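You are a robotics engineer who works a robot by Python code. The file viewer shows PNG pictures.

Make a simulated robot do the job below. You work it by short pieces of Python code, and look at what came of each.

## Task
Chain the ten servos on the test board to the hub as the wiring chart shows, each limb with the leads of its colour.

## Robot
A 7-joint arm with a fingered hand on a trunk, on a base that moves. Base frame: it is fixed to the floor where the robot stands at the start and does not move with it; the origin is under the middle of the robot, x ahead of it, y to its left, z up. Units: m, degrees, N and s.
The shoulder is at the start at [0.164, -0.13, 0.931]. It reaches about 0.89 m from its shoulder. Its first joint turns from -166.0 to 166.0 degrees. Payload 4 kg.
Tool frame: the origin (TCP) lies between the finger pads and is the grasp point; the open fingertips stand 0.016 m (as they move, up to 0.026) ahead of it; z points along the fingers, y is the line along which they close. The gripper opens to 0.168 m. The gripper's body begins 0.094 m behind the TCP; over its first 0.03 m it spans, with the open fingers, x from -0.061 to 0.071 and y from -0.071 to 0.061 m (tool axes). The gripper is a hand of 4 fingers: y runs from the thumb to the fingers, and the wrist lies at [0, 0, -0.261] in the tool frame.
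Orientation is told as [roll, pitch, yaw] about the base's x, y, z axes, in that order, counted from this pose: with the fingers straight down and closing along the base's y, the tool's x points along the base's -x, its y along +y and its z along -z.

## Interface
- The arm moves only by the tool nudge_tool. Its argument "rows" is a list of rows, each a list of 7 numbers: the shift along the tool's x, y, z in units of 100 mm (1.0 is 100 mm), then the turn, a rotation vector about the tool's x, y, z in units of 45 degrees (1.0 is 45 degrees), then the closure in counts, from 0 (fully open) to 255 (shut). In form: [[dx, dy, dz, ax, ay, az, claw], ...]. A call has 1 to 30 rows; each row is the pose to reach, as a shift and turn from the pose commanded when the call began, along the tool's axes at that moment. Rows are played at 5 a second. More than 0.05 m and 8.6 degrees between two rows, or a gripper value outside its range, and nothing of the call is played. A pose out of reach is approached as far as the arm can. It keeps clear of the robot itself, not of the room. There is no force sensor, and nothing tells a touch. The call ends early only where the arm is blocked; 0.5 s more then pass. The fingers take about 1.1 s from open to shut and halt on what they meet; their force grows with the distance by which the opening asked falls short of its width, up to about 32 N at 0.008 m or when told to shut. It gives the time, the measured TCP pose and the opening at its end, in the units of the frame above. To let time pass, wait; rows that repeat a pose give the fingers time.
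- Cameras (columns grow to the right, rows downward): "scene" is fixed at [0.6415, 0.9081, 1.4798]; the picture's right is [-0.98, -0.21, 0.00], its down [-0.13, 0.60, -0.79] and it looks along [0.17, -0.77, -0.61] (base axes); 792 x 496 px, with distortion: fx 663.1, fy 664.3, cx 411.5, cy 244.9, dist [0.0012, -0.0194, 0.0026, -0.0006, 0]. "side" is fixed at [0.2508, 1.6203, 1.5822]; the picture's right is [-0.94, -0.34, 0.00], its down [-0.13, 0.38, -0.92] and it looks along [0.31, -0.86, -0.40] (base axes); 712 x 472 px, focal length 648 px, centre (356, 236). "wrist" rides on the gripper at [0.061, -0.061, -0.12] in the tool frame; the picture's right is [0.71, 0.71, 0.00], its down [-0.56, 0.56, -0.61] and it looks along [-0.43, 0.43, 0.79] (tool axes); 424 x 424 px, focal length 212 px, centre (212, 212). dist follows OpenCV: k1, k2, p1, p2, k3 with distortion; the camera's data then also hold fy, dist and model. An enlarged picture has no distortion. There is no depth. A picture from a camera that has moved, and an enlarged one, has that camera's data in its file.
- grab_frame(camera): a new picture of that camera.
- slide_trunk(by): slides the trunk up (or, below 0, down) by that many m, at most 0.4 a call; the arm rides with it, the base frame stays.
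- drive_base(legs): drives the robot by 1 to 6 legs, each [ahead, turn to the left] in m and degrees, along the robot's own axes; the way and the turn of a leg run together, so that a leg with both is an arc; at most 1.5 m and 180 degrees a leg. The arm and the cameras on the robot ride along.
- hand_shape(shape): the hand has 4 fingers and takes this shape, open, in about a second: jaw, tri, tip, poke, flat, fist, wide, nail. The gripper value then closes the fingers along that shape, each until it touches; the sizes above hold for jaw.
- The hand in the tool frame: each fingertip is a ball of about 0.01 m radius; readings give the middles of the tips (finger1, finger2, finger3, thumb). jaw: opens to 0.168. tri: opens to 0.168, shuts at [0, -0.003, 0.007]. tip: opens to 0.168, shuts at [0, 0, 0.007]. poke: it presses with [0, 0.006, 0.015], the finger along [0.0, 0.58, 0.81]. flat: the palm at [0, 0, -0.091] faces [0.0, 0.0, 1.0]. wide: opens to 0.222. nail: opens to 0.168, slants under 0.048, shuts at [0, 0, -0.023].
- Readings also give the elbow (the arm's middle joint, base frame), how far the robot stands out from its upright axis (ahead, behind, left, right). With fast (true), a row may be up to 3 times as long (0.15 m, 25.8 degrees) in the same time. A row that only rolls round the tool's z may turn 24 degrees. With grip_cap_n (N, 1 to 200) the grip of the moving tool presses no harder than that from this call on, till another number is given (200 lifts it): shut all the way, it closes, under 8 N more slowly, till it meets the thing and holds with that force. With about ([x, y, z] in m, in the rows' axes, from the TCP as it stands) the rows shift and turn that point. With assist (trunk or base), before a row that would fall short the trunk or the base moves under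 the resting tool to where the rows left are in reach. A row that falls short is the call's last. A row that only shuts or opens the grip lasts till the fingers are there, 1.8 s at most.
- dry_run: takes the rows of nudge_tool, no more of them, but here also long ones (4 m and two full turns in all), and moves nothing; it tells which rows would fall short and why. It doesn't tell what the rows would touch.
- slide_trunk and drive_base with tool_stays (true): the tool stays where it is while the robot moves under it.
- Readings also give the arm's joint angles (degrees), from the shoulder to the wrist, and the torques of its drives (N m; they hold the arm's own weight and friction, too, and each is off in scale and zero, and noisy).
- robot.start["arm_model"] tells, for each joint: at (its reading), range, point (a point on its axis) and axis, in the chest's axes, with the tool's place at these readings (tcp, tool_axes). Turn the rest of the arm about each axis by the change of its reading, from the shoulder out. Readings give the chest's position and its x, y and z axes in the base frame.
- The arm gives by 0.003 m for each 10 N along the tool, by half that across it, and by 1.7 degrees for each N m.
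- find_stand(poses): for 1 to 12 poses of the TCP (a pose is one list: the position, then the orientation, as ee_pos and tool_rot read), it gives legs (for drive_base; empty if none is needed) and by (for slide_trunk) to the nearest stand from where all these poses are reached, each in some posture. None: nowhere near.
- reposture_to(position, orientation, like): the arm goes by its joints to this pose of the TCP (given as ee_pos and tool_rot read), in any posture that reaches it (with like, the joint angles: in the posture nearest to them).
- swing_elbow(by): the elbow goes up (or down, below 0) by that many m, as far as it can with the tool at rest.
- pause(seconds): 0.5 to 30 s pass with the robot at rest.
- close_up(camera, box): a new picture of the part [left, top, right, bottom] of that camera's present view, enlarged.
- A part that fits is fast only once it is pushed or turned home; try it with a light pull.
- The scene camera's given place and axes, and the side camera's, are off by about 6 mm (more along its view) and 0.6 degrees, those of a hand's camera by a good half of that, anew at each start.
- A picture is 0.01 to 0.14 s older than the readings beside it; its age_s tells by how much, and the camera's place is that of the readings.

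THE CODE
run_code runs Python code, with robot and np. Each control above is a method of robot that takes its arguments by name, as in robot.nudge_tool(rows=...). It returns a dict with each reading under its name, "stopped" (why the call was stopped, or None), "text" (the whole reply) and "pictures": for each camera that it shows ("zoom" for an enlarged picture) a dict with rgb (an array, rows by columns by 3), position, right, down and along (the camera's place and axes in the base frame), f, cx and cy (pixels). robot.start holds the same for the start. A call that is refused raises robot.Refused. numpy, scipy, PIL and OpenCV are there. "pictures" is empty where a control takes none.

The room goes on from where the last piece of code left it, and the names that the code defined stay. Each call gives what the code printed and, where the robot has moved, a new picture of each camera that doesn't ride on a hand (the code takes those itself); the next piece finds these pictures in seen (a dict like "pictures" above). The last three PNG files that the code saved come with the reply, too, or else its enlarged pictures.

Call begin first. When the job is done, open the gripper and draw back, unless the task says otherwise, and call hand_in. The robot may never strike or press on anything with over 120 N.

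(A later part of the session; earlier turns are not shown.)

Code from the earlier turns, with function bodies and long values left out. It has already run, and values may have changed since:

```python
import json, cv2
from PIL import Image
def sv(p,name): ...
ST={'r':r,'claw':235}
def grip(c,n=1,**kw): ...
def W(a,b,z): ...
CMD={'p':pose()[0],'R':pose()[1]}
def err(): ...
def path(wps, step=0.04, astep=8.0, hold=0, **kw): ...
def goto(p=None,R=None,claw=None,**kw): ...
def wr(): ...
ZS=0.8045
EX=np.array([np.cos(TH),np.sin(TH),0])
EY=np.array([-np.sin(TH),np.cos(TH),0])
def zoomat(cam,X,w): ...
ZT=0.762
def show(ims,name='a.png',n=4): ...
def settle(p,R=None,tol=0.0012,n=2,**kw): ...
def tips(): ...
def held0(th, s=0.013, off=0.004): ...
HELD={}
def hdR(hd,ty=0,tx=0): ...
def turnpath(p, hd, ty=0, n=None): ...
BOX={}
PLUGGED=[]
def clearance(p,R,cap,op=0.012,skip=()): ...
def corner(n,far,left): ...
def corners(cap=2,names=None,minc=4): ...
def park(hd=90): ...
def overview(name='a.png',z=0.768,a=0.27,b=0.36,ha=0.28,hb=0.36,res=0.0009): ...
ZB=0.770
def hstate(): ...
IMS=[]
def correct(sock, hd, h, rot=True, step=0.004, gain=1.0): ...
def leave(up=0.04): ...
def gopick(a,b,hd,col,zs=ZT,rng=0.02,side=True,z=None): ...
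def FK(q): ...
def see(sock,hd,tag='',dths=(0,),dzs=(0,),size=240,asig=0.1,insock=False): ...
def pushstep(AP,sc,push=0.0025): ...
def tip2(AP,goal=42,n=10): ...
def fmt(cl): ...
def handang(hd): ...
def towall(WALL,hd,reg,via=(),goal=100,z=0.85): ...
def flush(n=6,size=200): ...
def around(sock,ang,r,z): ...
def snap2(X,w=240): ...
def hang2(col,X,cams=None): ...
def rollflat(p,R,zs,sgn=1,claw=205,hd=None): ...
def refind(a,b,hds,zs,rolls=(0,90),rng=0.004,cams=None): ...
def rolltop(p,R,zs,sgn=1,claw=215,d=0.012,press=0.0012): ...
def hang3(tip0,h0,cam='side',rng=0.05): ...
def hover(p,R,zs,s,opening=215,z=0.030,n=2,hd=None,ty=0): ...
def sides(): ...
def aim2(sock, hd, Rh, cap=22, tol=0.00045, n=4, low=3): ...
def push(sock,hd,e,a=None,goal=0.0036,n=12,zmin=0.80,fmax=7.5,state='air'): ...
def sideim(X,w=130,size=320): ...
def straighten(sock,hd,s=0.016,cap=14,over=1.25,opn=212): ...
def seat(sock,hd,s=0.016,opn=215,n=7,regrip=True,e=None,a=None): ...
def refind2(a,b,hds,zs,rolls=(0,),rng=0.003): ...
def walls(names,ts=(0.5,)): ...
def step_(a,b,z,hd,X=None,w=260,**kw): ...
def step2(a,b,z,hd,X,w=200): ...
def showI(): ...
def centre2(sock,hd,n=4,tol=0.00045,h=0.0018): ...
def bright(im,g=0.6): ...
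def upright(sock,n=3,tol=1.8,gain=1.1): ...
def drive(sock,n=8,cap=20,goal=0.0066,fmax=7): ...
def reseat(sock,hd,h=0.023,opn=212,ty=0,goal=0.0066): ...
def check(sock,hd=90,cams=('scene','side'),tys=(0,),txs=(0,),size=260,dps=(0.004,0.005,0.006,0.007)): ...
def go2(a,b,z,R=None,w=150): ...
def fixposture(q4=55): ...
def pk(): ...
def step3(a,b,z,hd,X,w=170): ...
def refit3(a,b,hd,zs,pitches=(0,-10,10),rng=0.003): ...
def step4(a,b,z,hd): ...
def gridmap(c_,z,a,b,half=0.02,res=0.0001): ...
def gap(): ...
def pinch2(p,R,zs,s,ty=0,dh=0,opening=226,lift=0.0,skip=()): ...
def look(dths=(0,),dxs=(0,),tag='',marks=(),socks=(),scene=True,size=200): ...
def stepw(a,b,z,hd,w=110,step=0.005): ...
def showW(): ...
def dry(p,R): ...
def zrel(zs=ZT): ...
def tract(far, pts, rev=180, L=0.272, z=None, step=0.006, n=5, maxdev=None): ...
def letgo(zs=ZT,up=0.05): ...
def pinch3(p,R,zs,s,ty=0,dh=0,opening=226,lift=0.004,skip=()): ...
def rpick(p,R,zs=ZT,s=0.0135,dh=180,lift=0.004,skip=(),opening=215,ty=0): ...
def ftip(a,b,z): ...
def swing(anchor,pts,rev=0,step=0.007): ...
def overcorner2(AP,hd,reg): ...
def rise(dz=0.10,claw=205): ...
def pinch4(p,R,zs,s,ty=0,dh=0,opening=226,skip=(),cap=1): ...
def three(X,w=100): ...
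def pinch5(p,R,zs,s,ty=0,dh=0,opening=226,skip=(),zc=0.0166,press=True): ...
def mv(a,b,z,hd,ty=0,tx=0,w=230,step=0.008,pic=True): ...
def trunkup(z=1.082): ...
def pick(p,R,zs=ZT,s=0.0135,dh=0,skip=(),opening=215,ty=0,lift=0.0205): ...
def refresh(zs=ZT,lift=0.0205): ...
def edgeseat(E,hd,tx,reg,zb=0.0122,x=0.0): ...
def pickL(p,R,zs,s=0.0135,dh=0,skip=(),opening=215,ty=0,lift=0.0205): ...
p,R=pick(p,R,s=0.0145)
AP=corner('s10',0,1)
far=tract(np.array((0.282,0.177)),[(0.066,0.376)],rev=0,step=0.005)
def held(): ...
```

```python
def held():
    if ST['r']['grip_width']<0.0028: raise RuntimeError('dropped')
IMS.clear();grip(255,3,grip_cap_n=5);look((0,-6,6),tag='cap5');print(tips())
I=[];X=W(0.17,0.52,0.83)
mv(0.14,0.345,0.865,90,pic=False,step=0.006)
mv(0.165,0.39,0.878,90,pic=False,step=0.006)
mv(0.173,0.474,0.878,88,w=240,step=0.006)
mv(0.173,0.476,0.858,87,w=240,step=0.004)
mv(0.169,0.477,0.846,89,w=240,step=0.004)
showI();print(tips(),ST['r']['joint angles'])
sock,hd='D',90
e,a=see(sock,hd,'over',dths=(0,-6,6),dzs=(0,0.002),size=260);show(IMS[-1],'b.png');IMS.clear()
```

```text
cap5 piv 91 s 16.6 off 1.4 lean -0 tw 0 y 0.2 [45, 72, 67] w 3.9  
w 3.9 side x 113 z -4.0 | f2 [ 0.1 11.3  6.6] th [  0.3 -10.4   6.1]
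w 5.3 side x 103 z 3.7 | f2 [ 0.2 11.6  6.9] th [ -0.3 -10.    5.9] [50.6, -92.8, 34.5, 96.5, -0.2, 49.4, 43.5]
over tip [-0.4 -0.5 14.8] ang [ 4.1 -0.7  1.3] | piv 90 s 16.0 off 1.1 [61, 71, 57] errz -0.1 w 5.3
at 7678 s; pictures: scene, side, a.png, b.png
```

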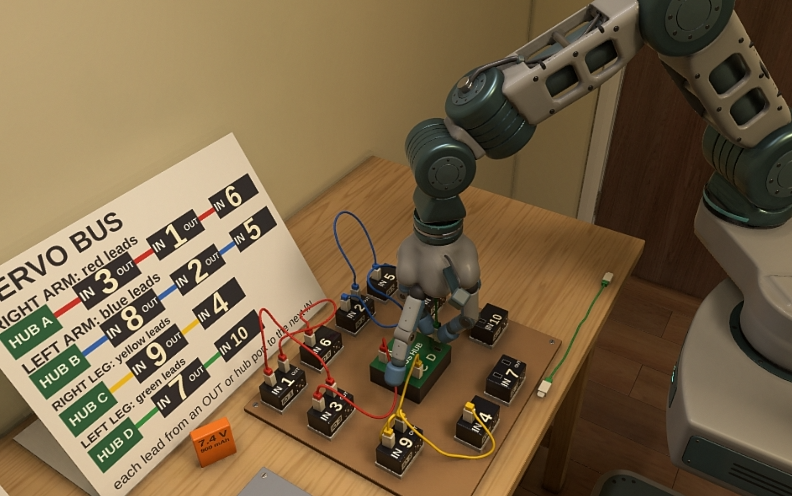

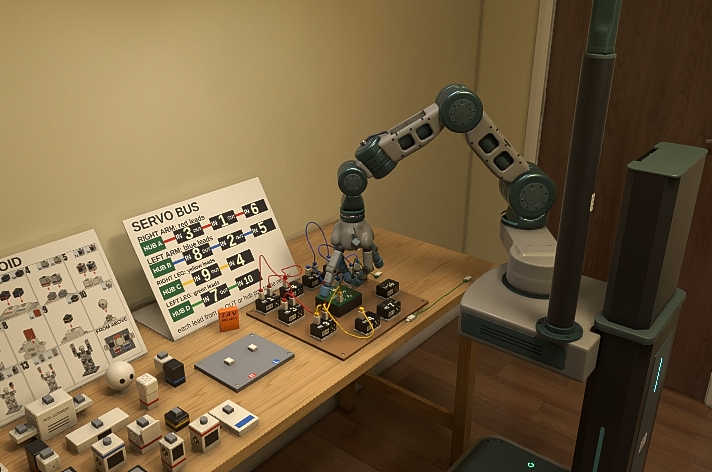

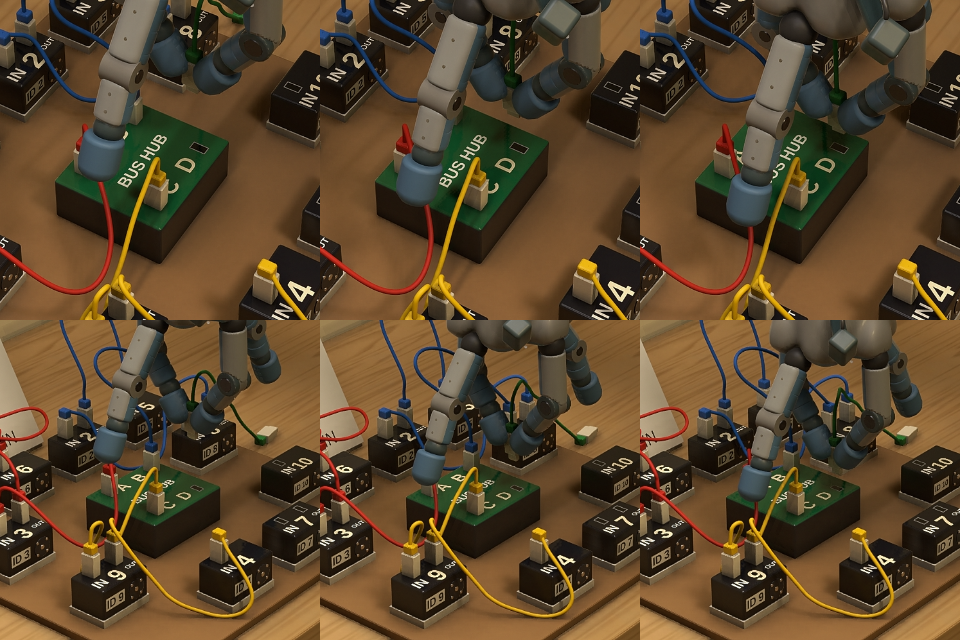

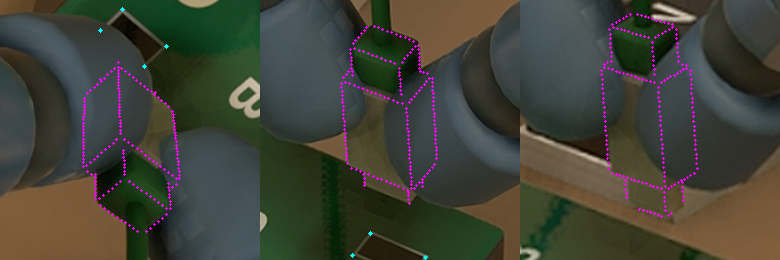

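```python
HELD['p'],HELD['R']=held0(91,0.0146,0.0013)
HELD['p']=HELD['p']+[0,0,0.0]
e,a=see(sock,hd,'reset',dths=(0,),dzs=(0,0.002),size=260,asig=0.04)
correct(sock,hd,0.009,rot=False,step=0.004);grip(255,3,grip_cap_n=10)
e,a=see(sock,hd,'cap10',dths=(0,-4,4),dzs=(0,0.002),size=260,asig=0.05)
grip(255,4,grip_cap_n=22)
e,a=see(sock,hd,'cap22',dths=(0,-4,4),dzs=(0,0.002),size=260,asig=0.05)
show([bright(i) for k in range(3) for i in [m[k] for m in IMS[-3:]]],n=3);IMS.clear();print(tips())
```

```text
reset tip [-0.2 -0.7 14.5] ang [ 3.8 -0.8  0.9] | piv 91 s 16.2 off 1.3 [54, 70, 57] errz -0.1 w 5.3 
cap10 tip [1.  0.1 8.6] ang [ 2.5 -1.   2.2] | piv 91 s 14.3 off 0.3 [42, 57, 69] errz -0.5 w 4.1 
cap22 tip [0.8 0.4 9.4] ang [ 3.3 -0.8  2.7] | piv 91 s 13.5 off 0.0 [38, 62, 70] errz -0.5 w 4.3 
w 4.3 side x 97 z 5.0 | f2 [0.  9.7 6.1] th [ 0.2 -9.8  5.3]
at 7681 s; pictures: scene, side, a.png
```

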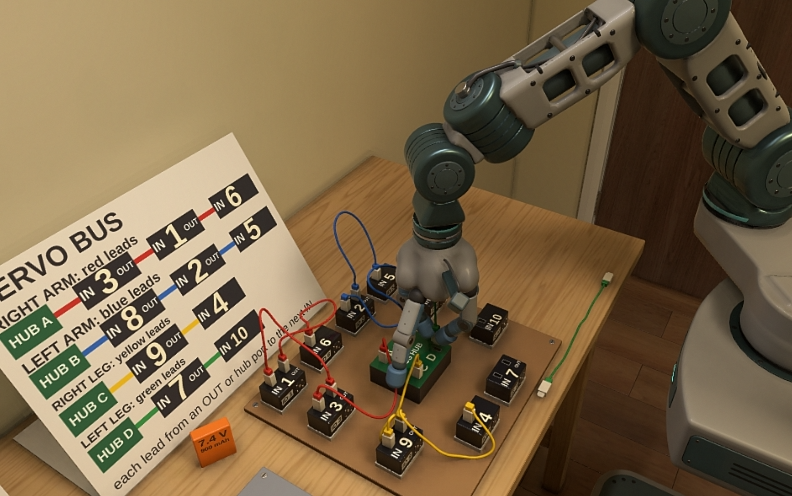

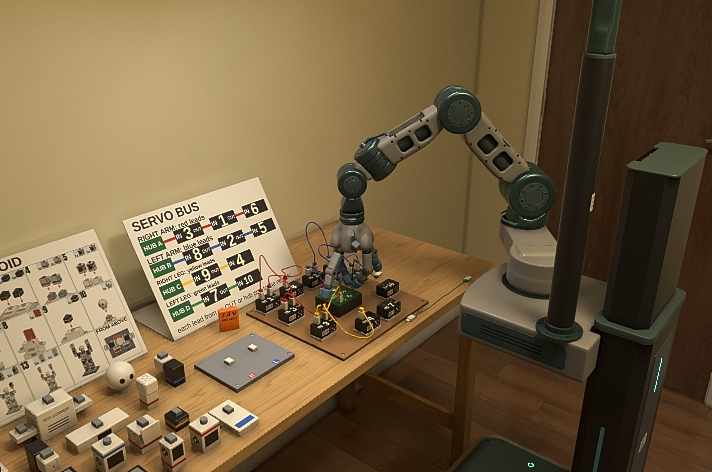

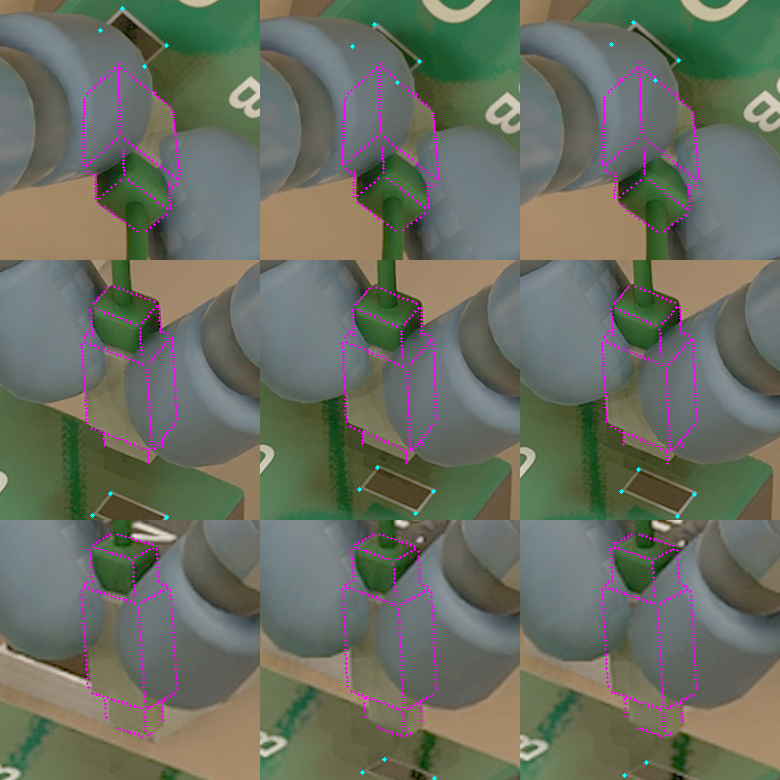

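```python
correct(sock,hd,0.004,rot=True);e,a=see(sock,hd,'4mm',asig=0.05,size=200)
for i in range(4):
    correct(sock,hd,0.0015,rot=(i==0 and np.abs(a).max()>2),gain=0.8);e,a=see(sock,hd,'ctr',asig=0.03,size=200)
    if np.abs(e[:2]).max()<0.00045 and e[2]<0.003: break
print('hand',handang(hd))
for cap,op in ((1,0.02),(25,0.004)): print(cap,fmt(clearance(CMD['p']-[0,0,e[2]+0.008],CMD['R'],cap,op)))
e,a=push(sock,hd,e,a,n=8)
IMS[:]=[[bright(i) for i in m] for m in IMS];flush(7,170);print(tips())
```

```text
4mm tip [0.6 0.5 4.5] ang [-0.5 -0.  -1.2] | piv 91 s 14.3 off 0.4 [35, 56, 60] errz 0.4 w 4.3 
ctr tip [-0.   0.7  1.6] ang [-0.7  1.7 -1.3] | piv 89 s 15.1 off 0.7 [35, 60, 62] errz -1.2 w 4.3 
ctr tip [0.  0.7 1.4] ang [-0.5  1.9 -1.4] | piv 89 s 15.2 off 0.8 [33, 58, 63] errz -1.1 w 4.3 
ctr tip [0.6 0.6 1.4] ang [-0.3  3.7 -1.7] | piv 87 s 14.7 off 0.4 [36, 58, 64] errz 1.5 w 4.3 
ctr tip [0.2 0.6 1.4] ang [-0.8  4.4 -1.5] | piv 87 s 15.3 off 0.7 [39, 56, 68] errz 0.4 w 4.3 
hand [-3.3  0.9 -1.7]
1 {'rear': (22.8, 's10'), 'pinch': (1.0, 'plugB'), 'front': (11.9, 'plug9o')}
25 {'rear': (12.3, 's10'), 'pinch': (2.1, 'hub'), 'front': (15.8, 'hub')}
down tip [-0.9  0.6  0.2] ang [-0.   5.6 -1.4] | piv 85 s 14.7 off 0.1 [39, 66, 65] errz 2.5 w 4.3 
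lift tip [-0.9 -1.5  3.6] ang [ 0.4  1.5 -0.5] | piv 89 s 15.4 off 0.9 [35, 53, 62] errz 0.4 w 4.3 
down tip [0.4 0.8 0.1] ang [-0.3  1.9 -1.4] | piv 89 s 13.8 off 0.1 [39, 63, 57] errz 1.3 w 4.3 
push tip [ 0.3  0.8 -0.3] ang [-0.1  1.3 -0.7] | piv 90 s 14.6 off 0.7 [33, 59, 57] errz 3.3 w 4.3 
push tip [-0.1  1.1 -0.4] ang [ 0.1 -2.2 -1.5] | piv 93 s 12.8 off 0.0 [38, 52, 60] errz 3.2 w 4.4 
push tip [-0.4  1.  -0.5] ang [ 0.4 -1.6 -2.1] | piv 92 s 12.9 off 0.1 [40, 60, 54] errz 4.0 w 4.5 
push tip [-0.7  1.  -0.7] ang [ 0.  -1.6 -2.4] | piv 93 s 12.9 off 0.1 [39, 56, 51] errz 4.3 w 4.5 
push tip [-0.8  0.7 -4.1] ang [ 1.6  0.2 -2.6] | piv 91 s 14.4 off 0.7 [36, 54, 42] errz 2.9 w 4.5 
z 0.8259 front [97.  5.] rear [-96.   5.]
w 4.5 side x 97 z 5.0 | f2 [0.  9.7 6.1] th [-0.1 -9.3  5.6]
at 7703 s; pictures: scene, side, a.png
```

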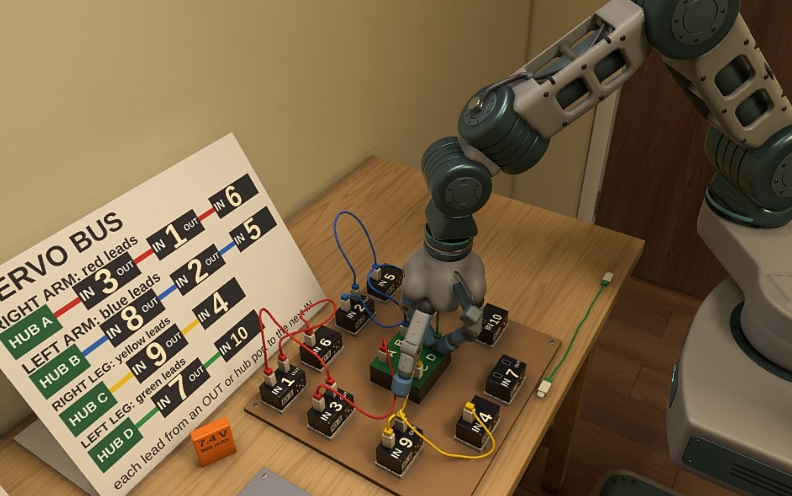

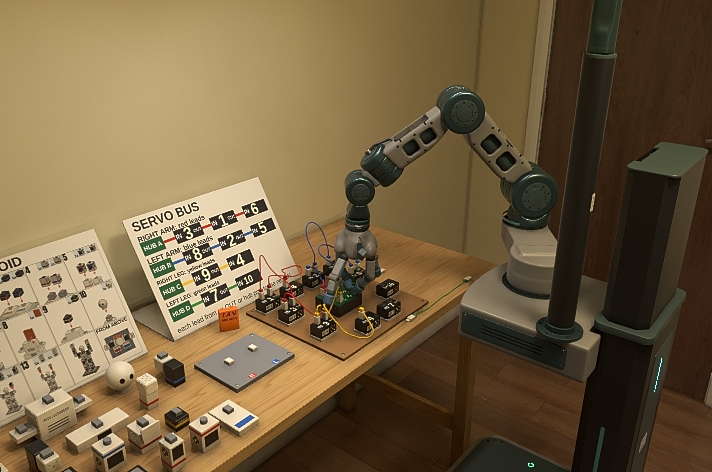

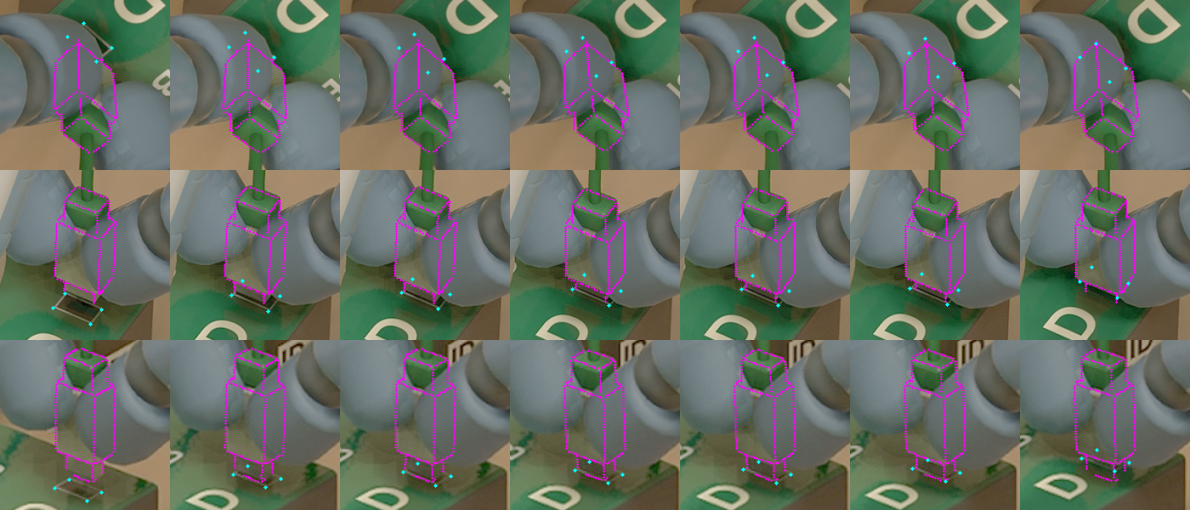

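```python
seat(sock,hd,regrip=False,e=e,a=a,opn=231)
print(tips())
IMS[:]=[[bright(i) for i in m] for m in IMS];flush(5,220)
```

```text
seat tip [-0.6  0.7 -5.8] ang [ 1.  -0.1 -2.5] | piv 91 s 13.7 off 0.4 [38, 53, 47] errz 2.4 w 4.5 
seat tip [-0.6  0.6 -6.1] ang [ 1.5  0.3 -1.3] | piv 91 s 14.3 off 0.9 [38, 51, 51] errz 3.9 w 4.6 
seat tip [-0.6  0.5 -6.1] ang [ 1.1 -0.3 -1.5] | piv 91 s 14.0 off 0.9 [40, 55, 50] errz 6.7 w 4.6 
seat tip [-0.6  0.7 -5.9] ang [ 0.6 -1.1 -1.8] | piv 92 s 12.9 off 0.5 [31, 50, 44] errz 7.7 w 4.7 
insock tip [-0.3  0.5 -6.2] ang [-0.   0.4 -0.4] | piv 90 s 21.5 off 0.5 y 0.8 [84, 108, 101]
DEPTH 6.2
w 14.3 side x 124 z -12.6 | f2 [ 0.4 16.9  6.7] th [  0.6 -16.9   7.5]
at 7714 s; pictures: scene, side, a.png
```

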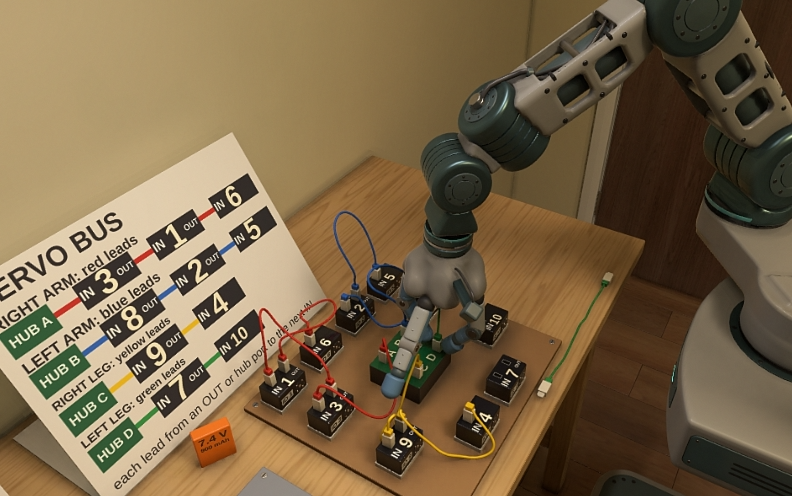

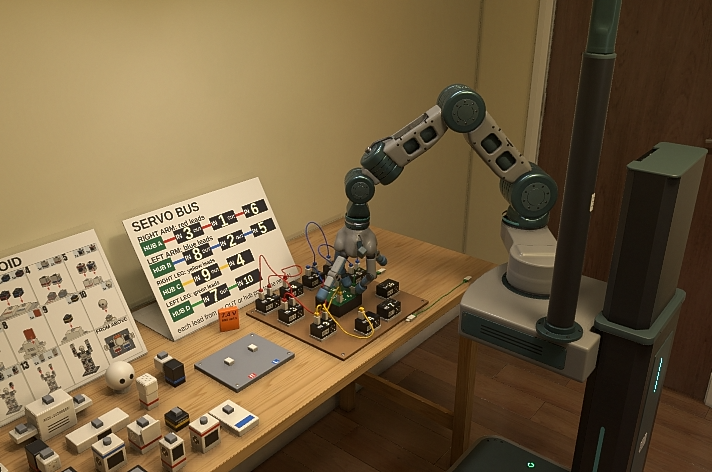

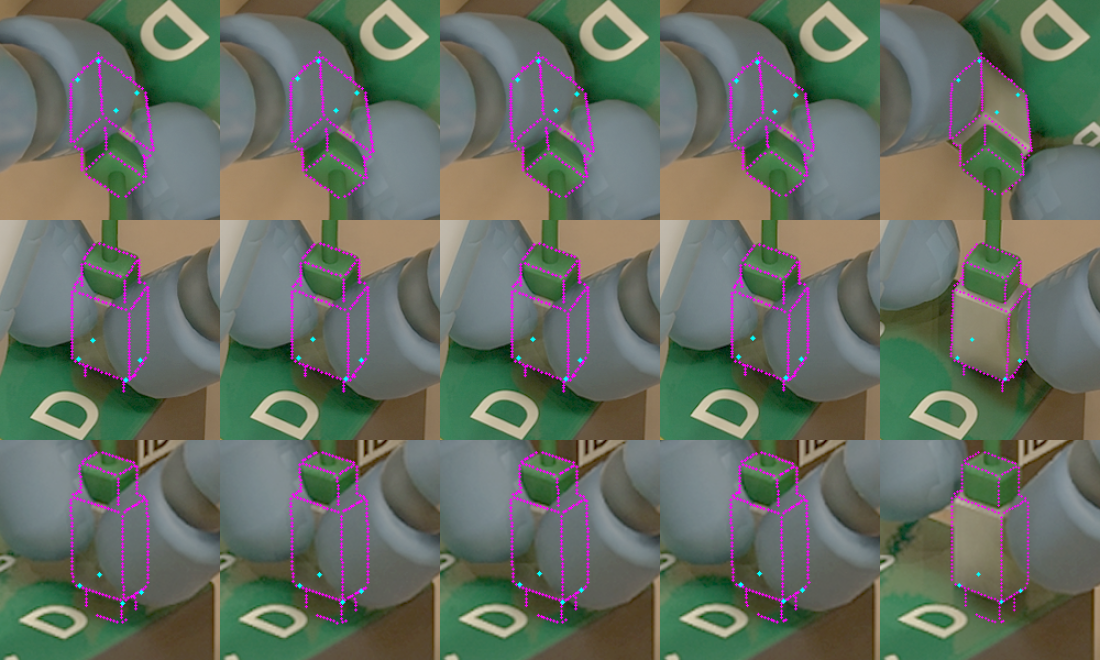

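```python
PLUGGED.append('D')
goto(CMD['p']+[0,0,0.012],step=0.004,hold=1);goto(CMD['p']+[0,0,0.02],claw=215,step=0.005,hold=1);goto(CMD['p']+[0,0,0.08],claw=205,step=0.008,hold=1)
path(turnpath(W(0.14,0.30,0.97),120));park(180);trunkup();IMS.clear()
for s_ in ('D','C','B','A'): check(s_,size=200)
flush(4);overview('b.png')
sv(zoomat('side',W(0.16,0.40,0.80),170),'c.png')
```

```text
D tip [-0.1  0.  -6.5] top leans a -0.4 b -0.4 deg [114, 103] alt [(6.5, 217), (6.5, 215), (6.3, 213), (6.4, 208)]
C tip [-0.2  0.3 -6.4] top leans a -2.2 b -1.4 deg [94, 131] alt [(6.4, 225), (6.4, 224), (6.3, 220), (6.5, 219)]
B tip [ 0.3  0.3 -6. ] top leans a -0.6 b 0.6 deg [111, 105] alt [(6.0, 216), (6.2, 214), (6.3, 211), (6.1, 211)]
A tip [ 0.2  0.4 -6.4] top leans a -0.7 b 0.8 deg [116, 101] alt [(6.4, 217), (6.6, 214), (6.5, 193), (6.5, 192)]
at 7723 s; pictures: scene, side, a.png, b.png, c.png
```

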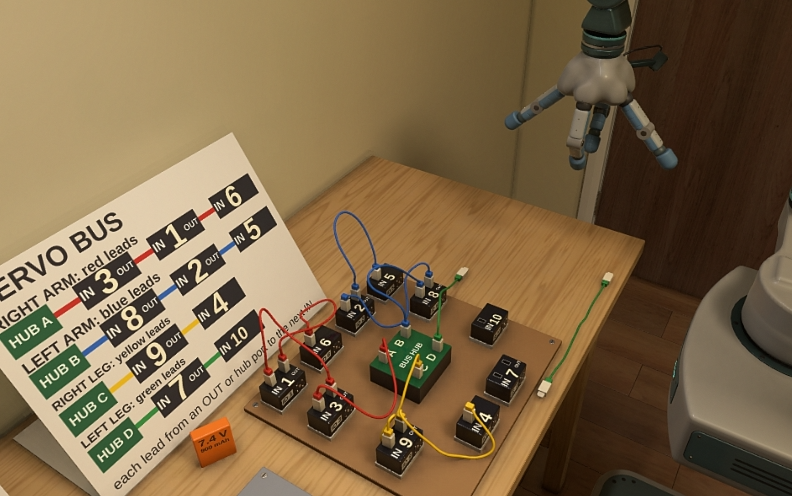

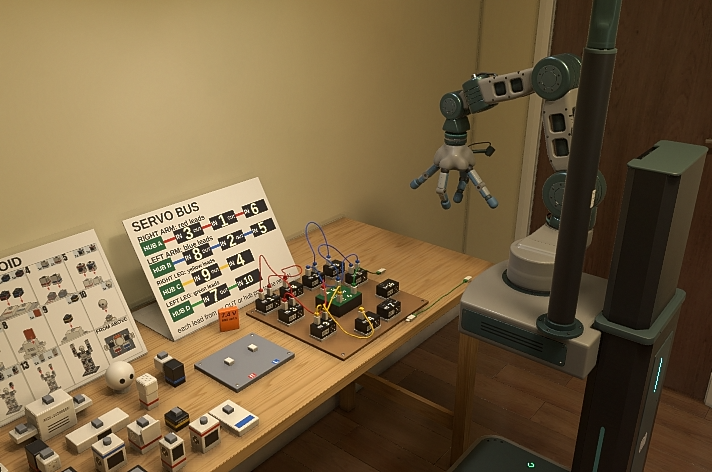

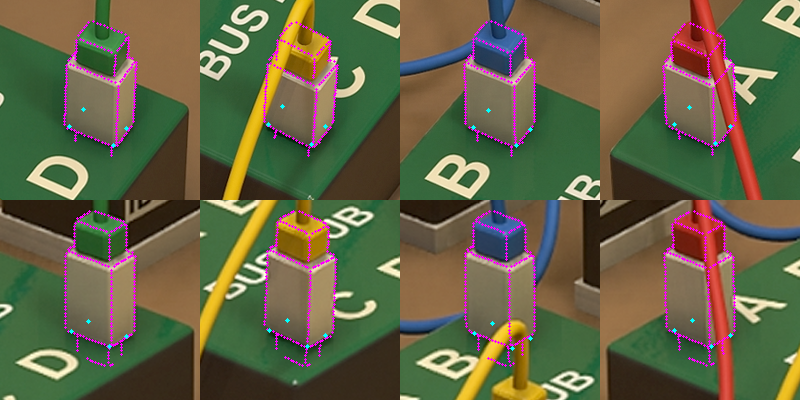

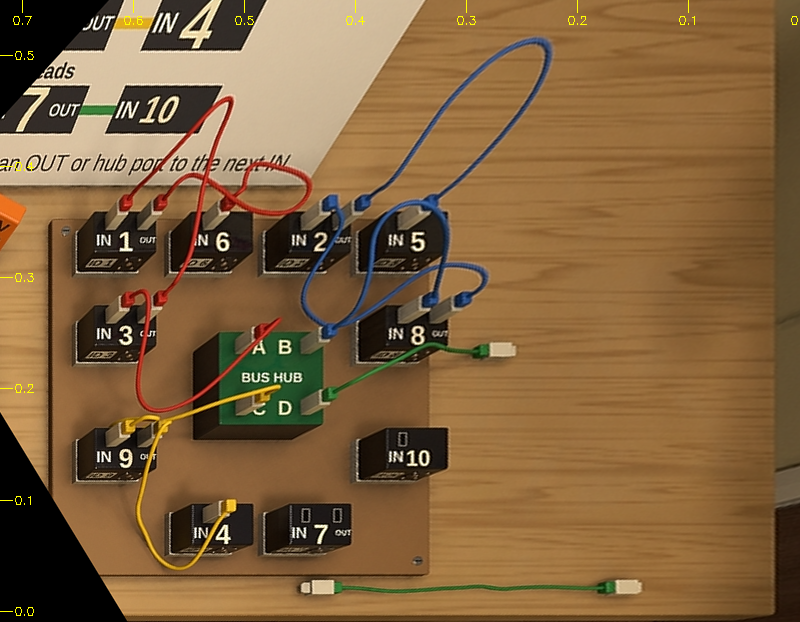

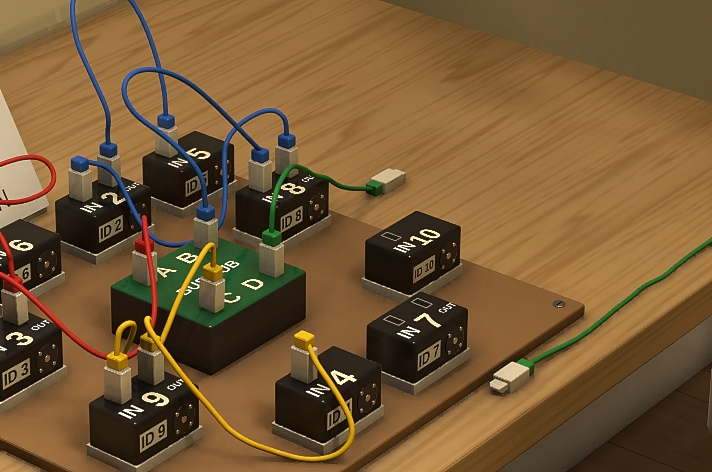

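```python
path(turnpath(W(0.265,0.25,0.88),178),step=0.02)
settle(W(0.265,0.267,ZT+0.03),hdR(178),claw=250,step=0.012,grip_cap_n=1)
goto(W(0.265,0.267,ZT+0.0175),step=0.004,hold=2);print(zrel(),tips())
for a_,b_,h_ in ((0.24,0.266,179),(0.215,0.265,179),(0.194,0.264,179)):
    path(turnpath(W(a_,b_,ZT+0.0172),h_),step=0.005,astep=3,hold=1)
goto(CMD['p']+0.008*EX,step=0.004);goto(CMD['p']+[0,0,0.05]-0.01*EY,step=0.012);goto(CMD['p']+[0,0,0.07]-0.03*EY,step=0.02,claw=200)
path(turnpath(W(0.175,0.24,0.90),264),step=0.02)
p,R=gopick(0.178,0.264,264,'green',ZT,side=True,z=0.865);print(ST['r']['joint angles'])
cw=wr();Image.fromarray(bright(cv2.resize(cw['rgb'],(636,636)))).save('a.png')
sv(zoomat('side',W(0.18,0.37,0.80),130),'c.png')
```

```text
16.0 w 1.9 side x 124 z -12.6 | f2 [ 0.1 10.7  7.1] th [  0.2 -10.8   7.2]
guess 1.52 0.1784 0.2644 -90
centre [0.1781 0.2646 0.7638] heading -90.0 down -0.2 widthaxis az -180.0 el -0.4 [155, 124]
[68.0, -83.1, 24.5, 109.1, -0.5, 46.6, -158.1]
at 7742 s; pictures: scene, side, b.png, a.png, c.png
```

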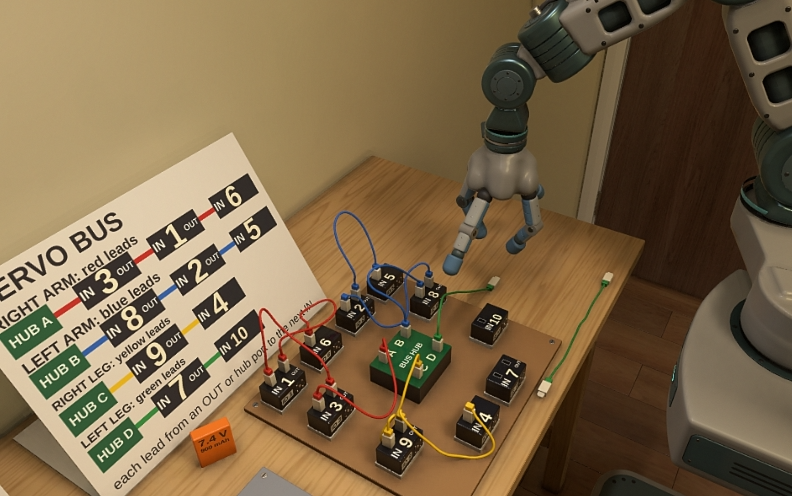

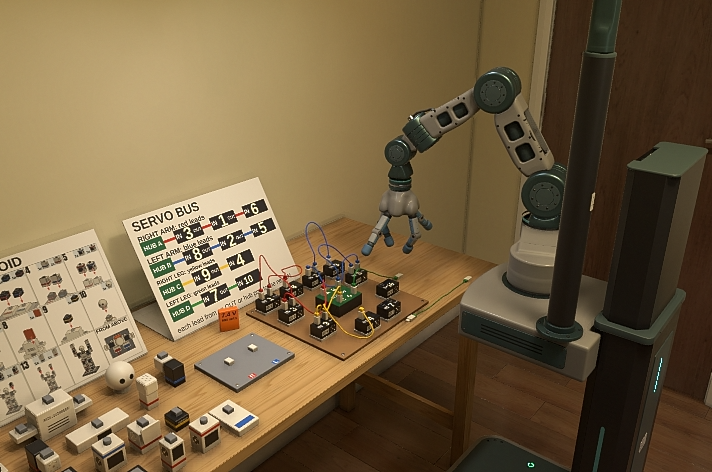

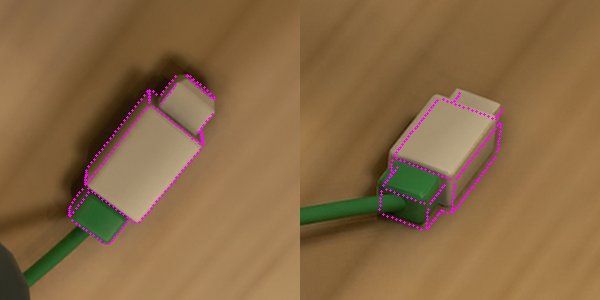

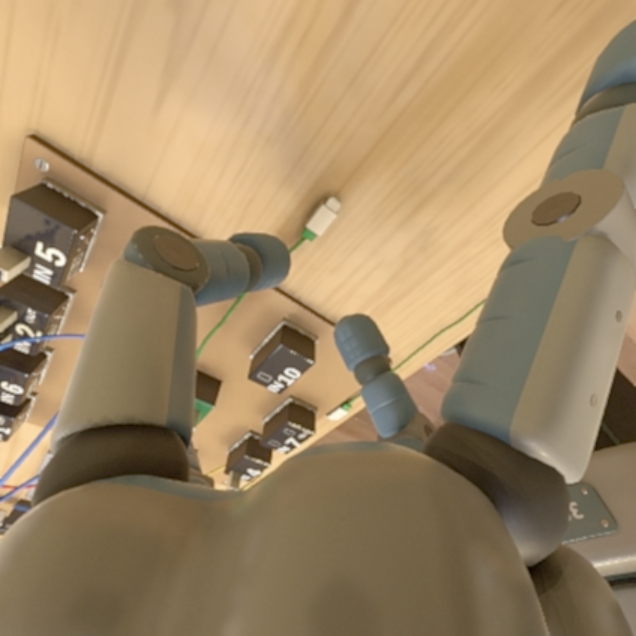

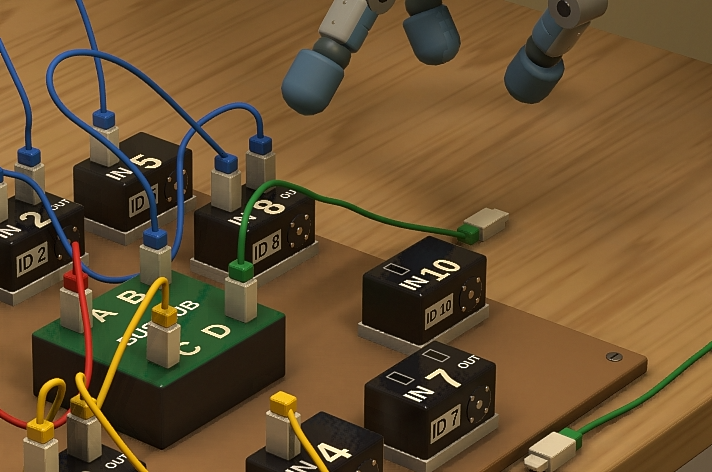

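```python
settle(W(0.168,0.268,ZT+0.075),hdR(271),claw=215,step=0.008,grip_cap_n=1);ST['hd']=271
goto(W(0.168,0.268,ZT+0.04),step=0.005,hold=1);I=[snap2(W(0.175,0.38,0.81),200)]
p,R=pick(p,R,s=0.0135,dh=0);I.append(snap2(W(0.175,0.38,0.81),200))
ST['reg']='10i';IMS.clear()
for a_,b_,z_,h_ in ((0.177,0.285,0.0205,270),(0.176,0.305,0.023,270),(0.176,0.313,0.028,270),(0.176,0.3248,0.028,270)):
    path(turnpath(W(a_,b_,ZT+z_),h_),step=0.003,astep=2);held()
print(tips());EDGE=W(0.176,0.3352,ZB)
look((0,-8,8),(0,0.002,-0.002),tag='edge',marks=[EDGE]);I.append(snap2(W(0.175,0.40,0.81),200));showI()
```

```text
centre [0.1791 0.2653 0.765 ] heading -90.2 down -0.6 widthaxis az 179.8 el -1.0 [123, 131, 109]
{'rear': (7.8, 'board'), 'front': (15.8, 'table')}
closed at 16.6 [-0.   1.2  0. ] w 11.9 side x 121 z -9.1 | f2 [ 0.2 15.7  5.9] th [ -0.3 -14.3   6.7]
pressed 14.9 [0.4 0.8 1.3] w 12.7 side x 120 z -9.0 | f2 [ 0.2 15.7  5.9] th [ -0.3 -14.3   6.7]
lifted w 11.1 side x 120 z -9.0 | f2 [ 0.2 15.7  5.9] th [ -0.3 -14.3   6.7]
w 11.1 side x 120 z -9.0 | f2 [ 0.2 15.7  5.9] th [ -0.3 -14.3   6.7]
edge piv -1 s 15.2 off 6.5 lean 0 tw 0 y 0.8 [81, 96, 43] w 11.1  apex [ -8.7  -1.5 -24. ]
at 7762 s; pictures: scene, side, b.png, a.png
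```

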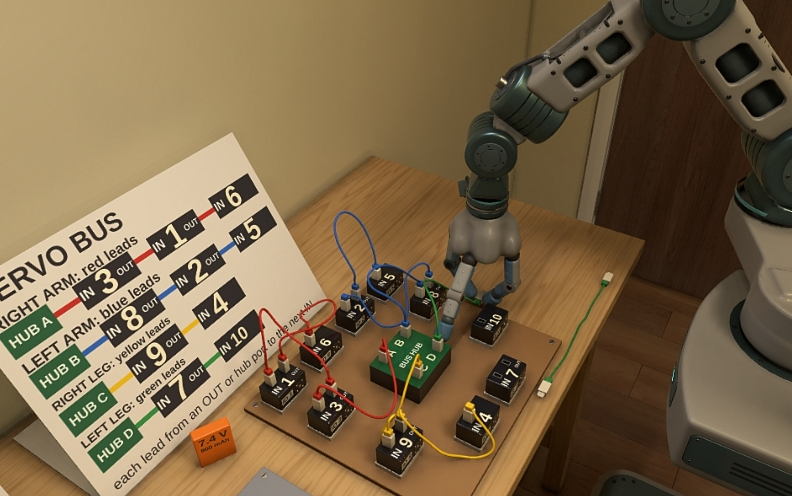

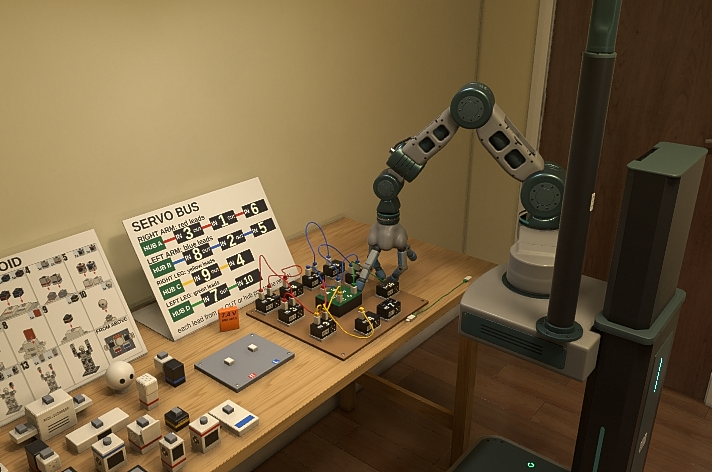

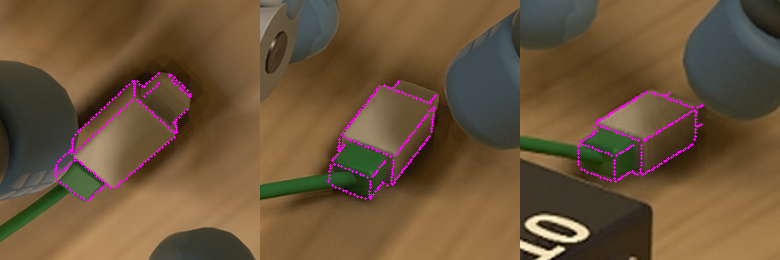

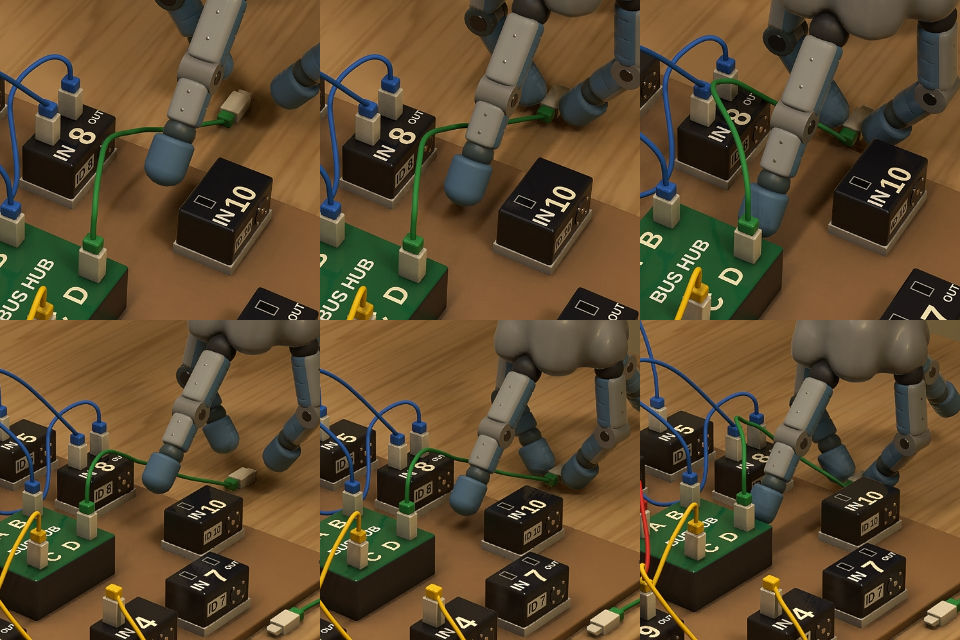

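```python
IMS.clear()
for b_,z_ in ((0.3248,0.0215),(0.3245,0.019),(0.3235,0.017),(0.3226,0.0155)):
    goto(W(0.176,b_,ZT+z_),step=0.0015,hold=2);print(zrel(),np.round(err()[:3],1),tips());held()
    look((0,8,16),(0,0.002),tag='edge',marks=[EDGE])
goto(W(0.176,0.322,ZT+0.0185),step=0.001,hold=1);grip(255,3,grip_cap_n=2);ST['cap']=2
goto(W(0.176,0.318,ZT+0.03),step=0.003,hold=1);held();look((0,-8,-16),(0,0.002),tag='lifted')
flush(5,200);print(corners(names=['s7','s10'],minc=1))
```

```text
21.4 [ 1.5 -0.8 -0.1] w 11.7 side x 120 z -9.0 | f2 [-0.5 14.2  5.8] th [ -0.3 -14.3   6.7]
edge piv 21 s 17.0 off 8.3 lean -1 tw -2 y 0.2 [95, 72, 14] w 11.7  apex [ -4.8  -0.3 -23. ]
19.6 [0.1 0.6 0.6] w 11.8 side x 120 z -9.0 | f2 [-0.5 14.2  5.8] th [ -0.3 -14.3   6.7]
edge piv 23 s 16.7 off 5.9 lean -0 tw -0 y 0.1 [120, 73, 27] w 11.8  apex [ -4.7  -0.7 -22.2]
17.6 [-0.3  0.3  0.6] w 11.9 side x 120 z -9.0 | f2 [-0.1 14.9  5.4] th [  0.3 -15.6   5.8]
edge piv 22 s 15.8 off 3.5 lean -0 tw 0 y 0.6 [110, 77, 26] w 11.9  apex [ -4.8  -1.1 -22.4]
17.1 [-0.9  0.4  1.6] w 11.9 side x 120 z -9.0 | f2 [-0.1 14.9  5.4] th [  0.3 -15.6   5.8]
edge piv 22 s 15.5 off 2.6 lean -0 tw 0 y 0.8 [103, 79, 30] w 11.9  apex [ -4.7  -1.2 -22.4]
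lifted piv 13 s 15.1 off 4.7 lean -4 tw -0 y -0.0 [92, 52, 35] w 11.2  
[('s7', 0, 0, [(-145, 4), (-135, 15), (-125, 15)]), ('s7', 1, 0, [(-65, 1), (-55, 8), (-45, 12), (-35, 20), (-25, 10)]), ('s10', 0, 0, [(-145, 7), (-135, 18), (-125, 7)]), ('s10', 0, 1, [(125, 3), (135, 12), (145, 8)]), ('s10', 1, 0, [(-65, 8), (-35, 10), (-25, 26)]), ('s10', 1, 1, [(25, 18), (35, 2)])]
at 7770 s; pictures: scene, side, a.png
```

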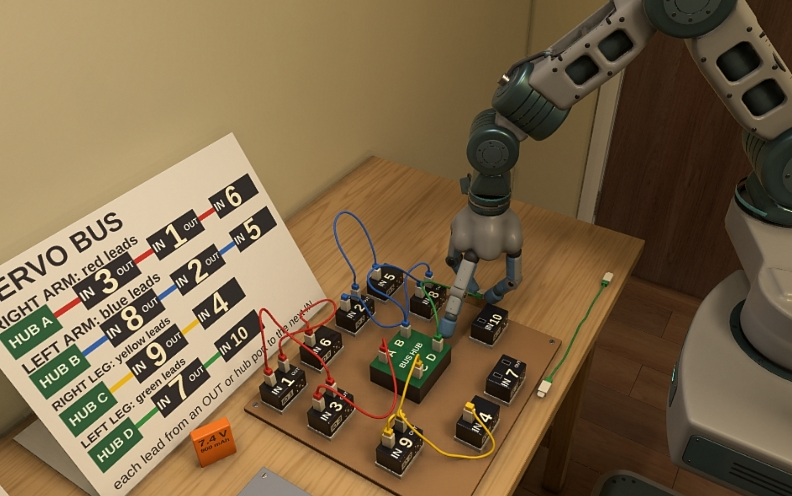

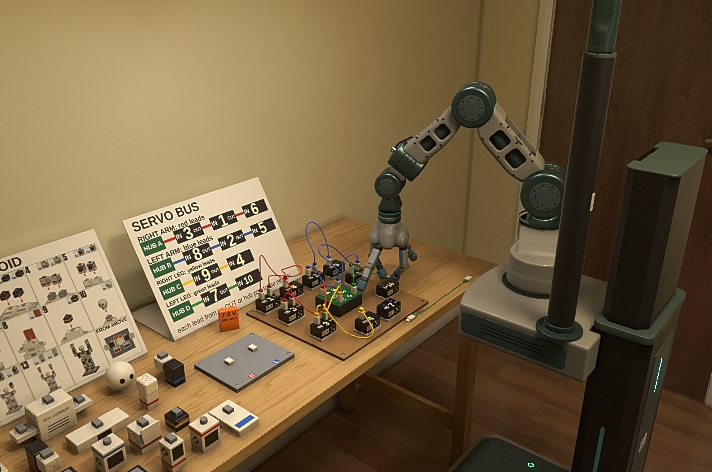

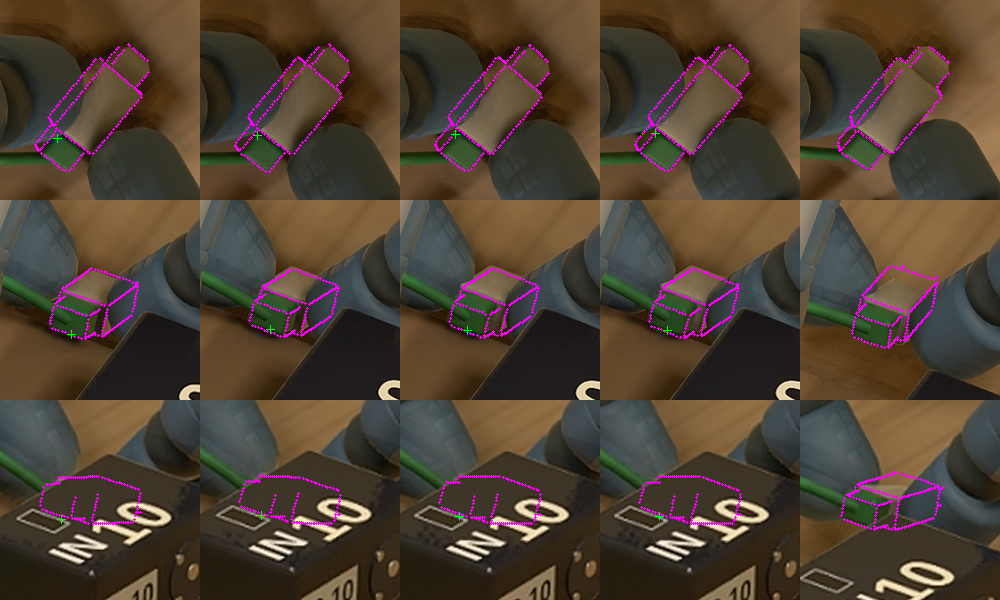

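```python
IMS.clear();I=[];X=W(0.12,0.44,0.83);HELD['p'],HELD['R']=held0(20,0.0145,0.002)
mv(0.172,0.312,0.82,270,pic=False,step=0.005)
mv(0.14,0.315,0.843,270,pic=False,step=0.006)
mv(0.09,0.35,0.844,260,w=240,step=0.006)
mv(0.058,0.405,0.844,242,w=240,step=0.006)
AP=corner('s7',0,0)
try:
    overcorner2(AP,230,'7o');I.append(snap2(X,240));show([i[0] for i in I]+[i[1] for i in I],'b.png',n=3);tip2(AP)
finally: flush(7,170)
```

```text
over piv 22 s 15.8 off 2.7 lean -1 tw 2 y 0.7 [80, 82, 44] w 11.2  apex [-15.7  -0.3 -10.3]
push 26 piv 36 s 15.1 off 1.3 lean 0 tw -1 y 0.8 [71, 72, 50] w 10.7  apex [ -3.6  -0.1 -24.7]
push 26 piv 51 s 15.5 off 3.1 lean -0 tw 0 y -0.1 [95, 54, 39] w 10.7 NOREG apex [ -3.3   1.7 -27.8]
push 26 piv 67 s 15.6 off 0.5 lean -2 tw 1 y 0.9 [39, 52, 28] w 10.5  apex [ -3.9  -1.8 -23.6]
Traceback (most recent call last):
  File "code418", line 8, in <module>
    overcorner2(AP,230,'7o');I.append(snap2(X,240));show([i[0] for i in I]+[i[1] for i in I],'b.png',n=3);tip2(AP)
                                                                                                          ~~~~^^^^
  File "code144", line 41, in tip2
    else: pushstep(AP,0.0255,0.003)
          ~~~~~~~~^^^^^^^^^^^^^^^^^
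  File "code144", line 32, in pushstep
    if HELD['q'][0]<45: raise RuntimeError('plug lost?')
                        ^^^^^^^^^^^^^^^^^^^^^^^^^^^^^^^^
RuntimeError: plug lost?
at 7787 s; pictures: scene, side, b.png, a.png
```

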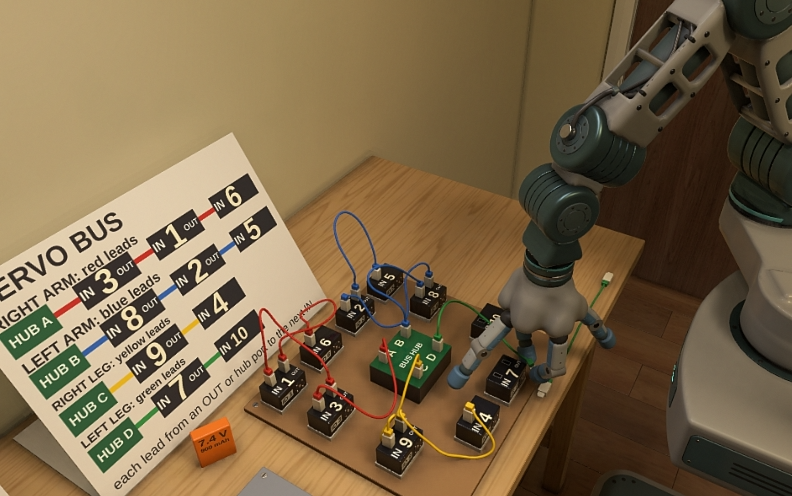

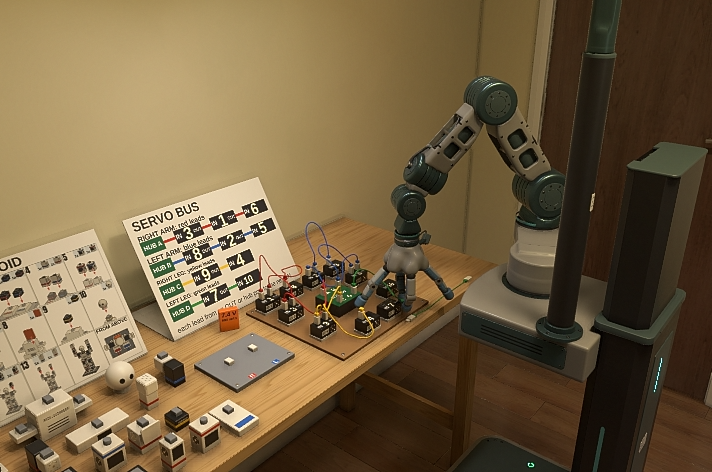

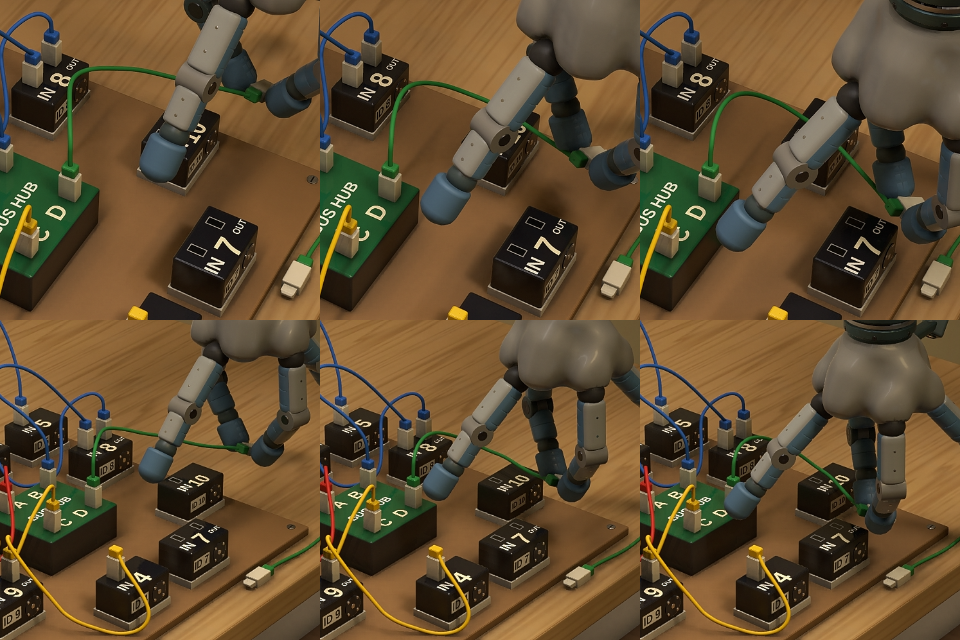

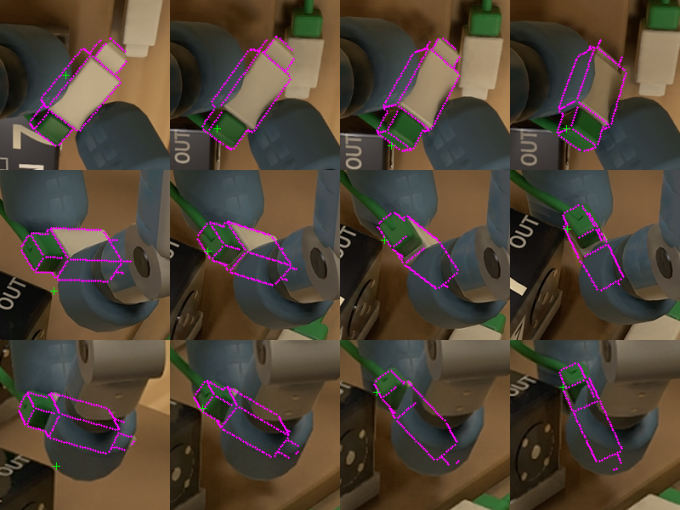

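```python
IMS.clear();leave(0.05);held();print(tips())
mv(0.06,0.425,0.856,255,pic=False,step=0.006);mv(0.074,0.43,0.858,270,pic=False,step=0.006)
ST['reg']='7i';look((0,-10,10,-20),(0,0.002,-0.002),tag='square',size=300);show([bright(i) for i in IMS[-1]],n=3);IMS.clear()
```

```text
w 10.6 side x 112 z -2.8 | f2 [ 0.2 14.1  5.5] th [  0.7 -13.1   5.9]
square piv 69 s 16.4 off 2.5 lean 0 tw -0 y -0.4 [60, 114, 78] w 10.6
at 7793 s; pictures: scene, side, a.png
```

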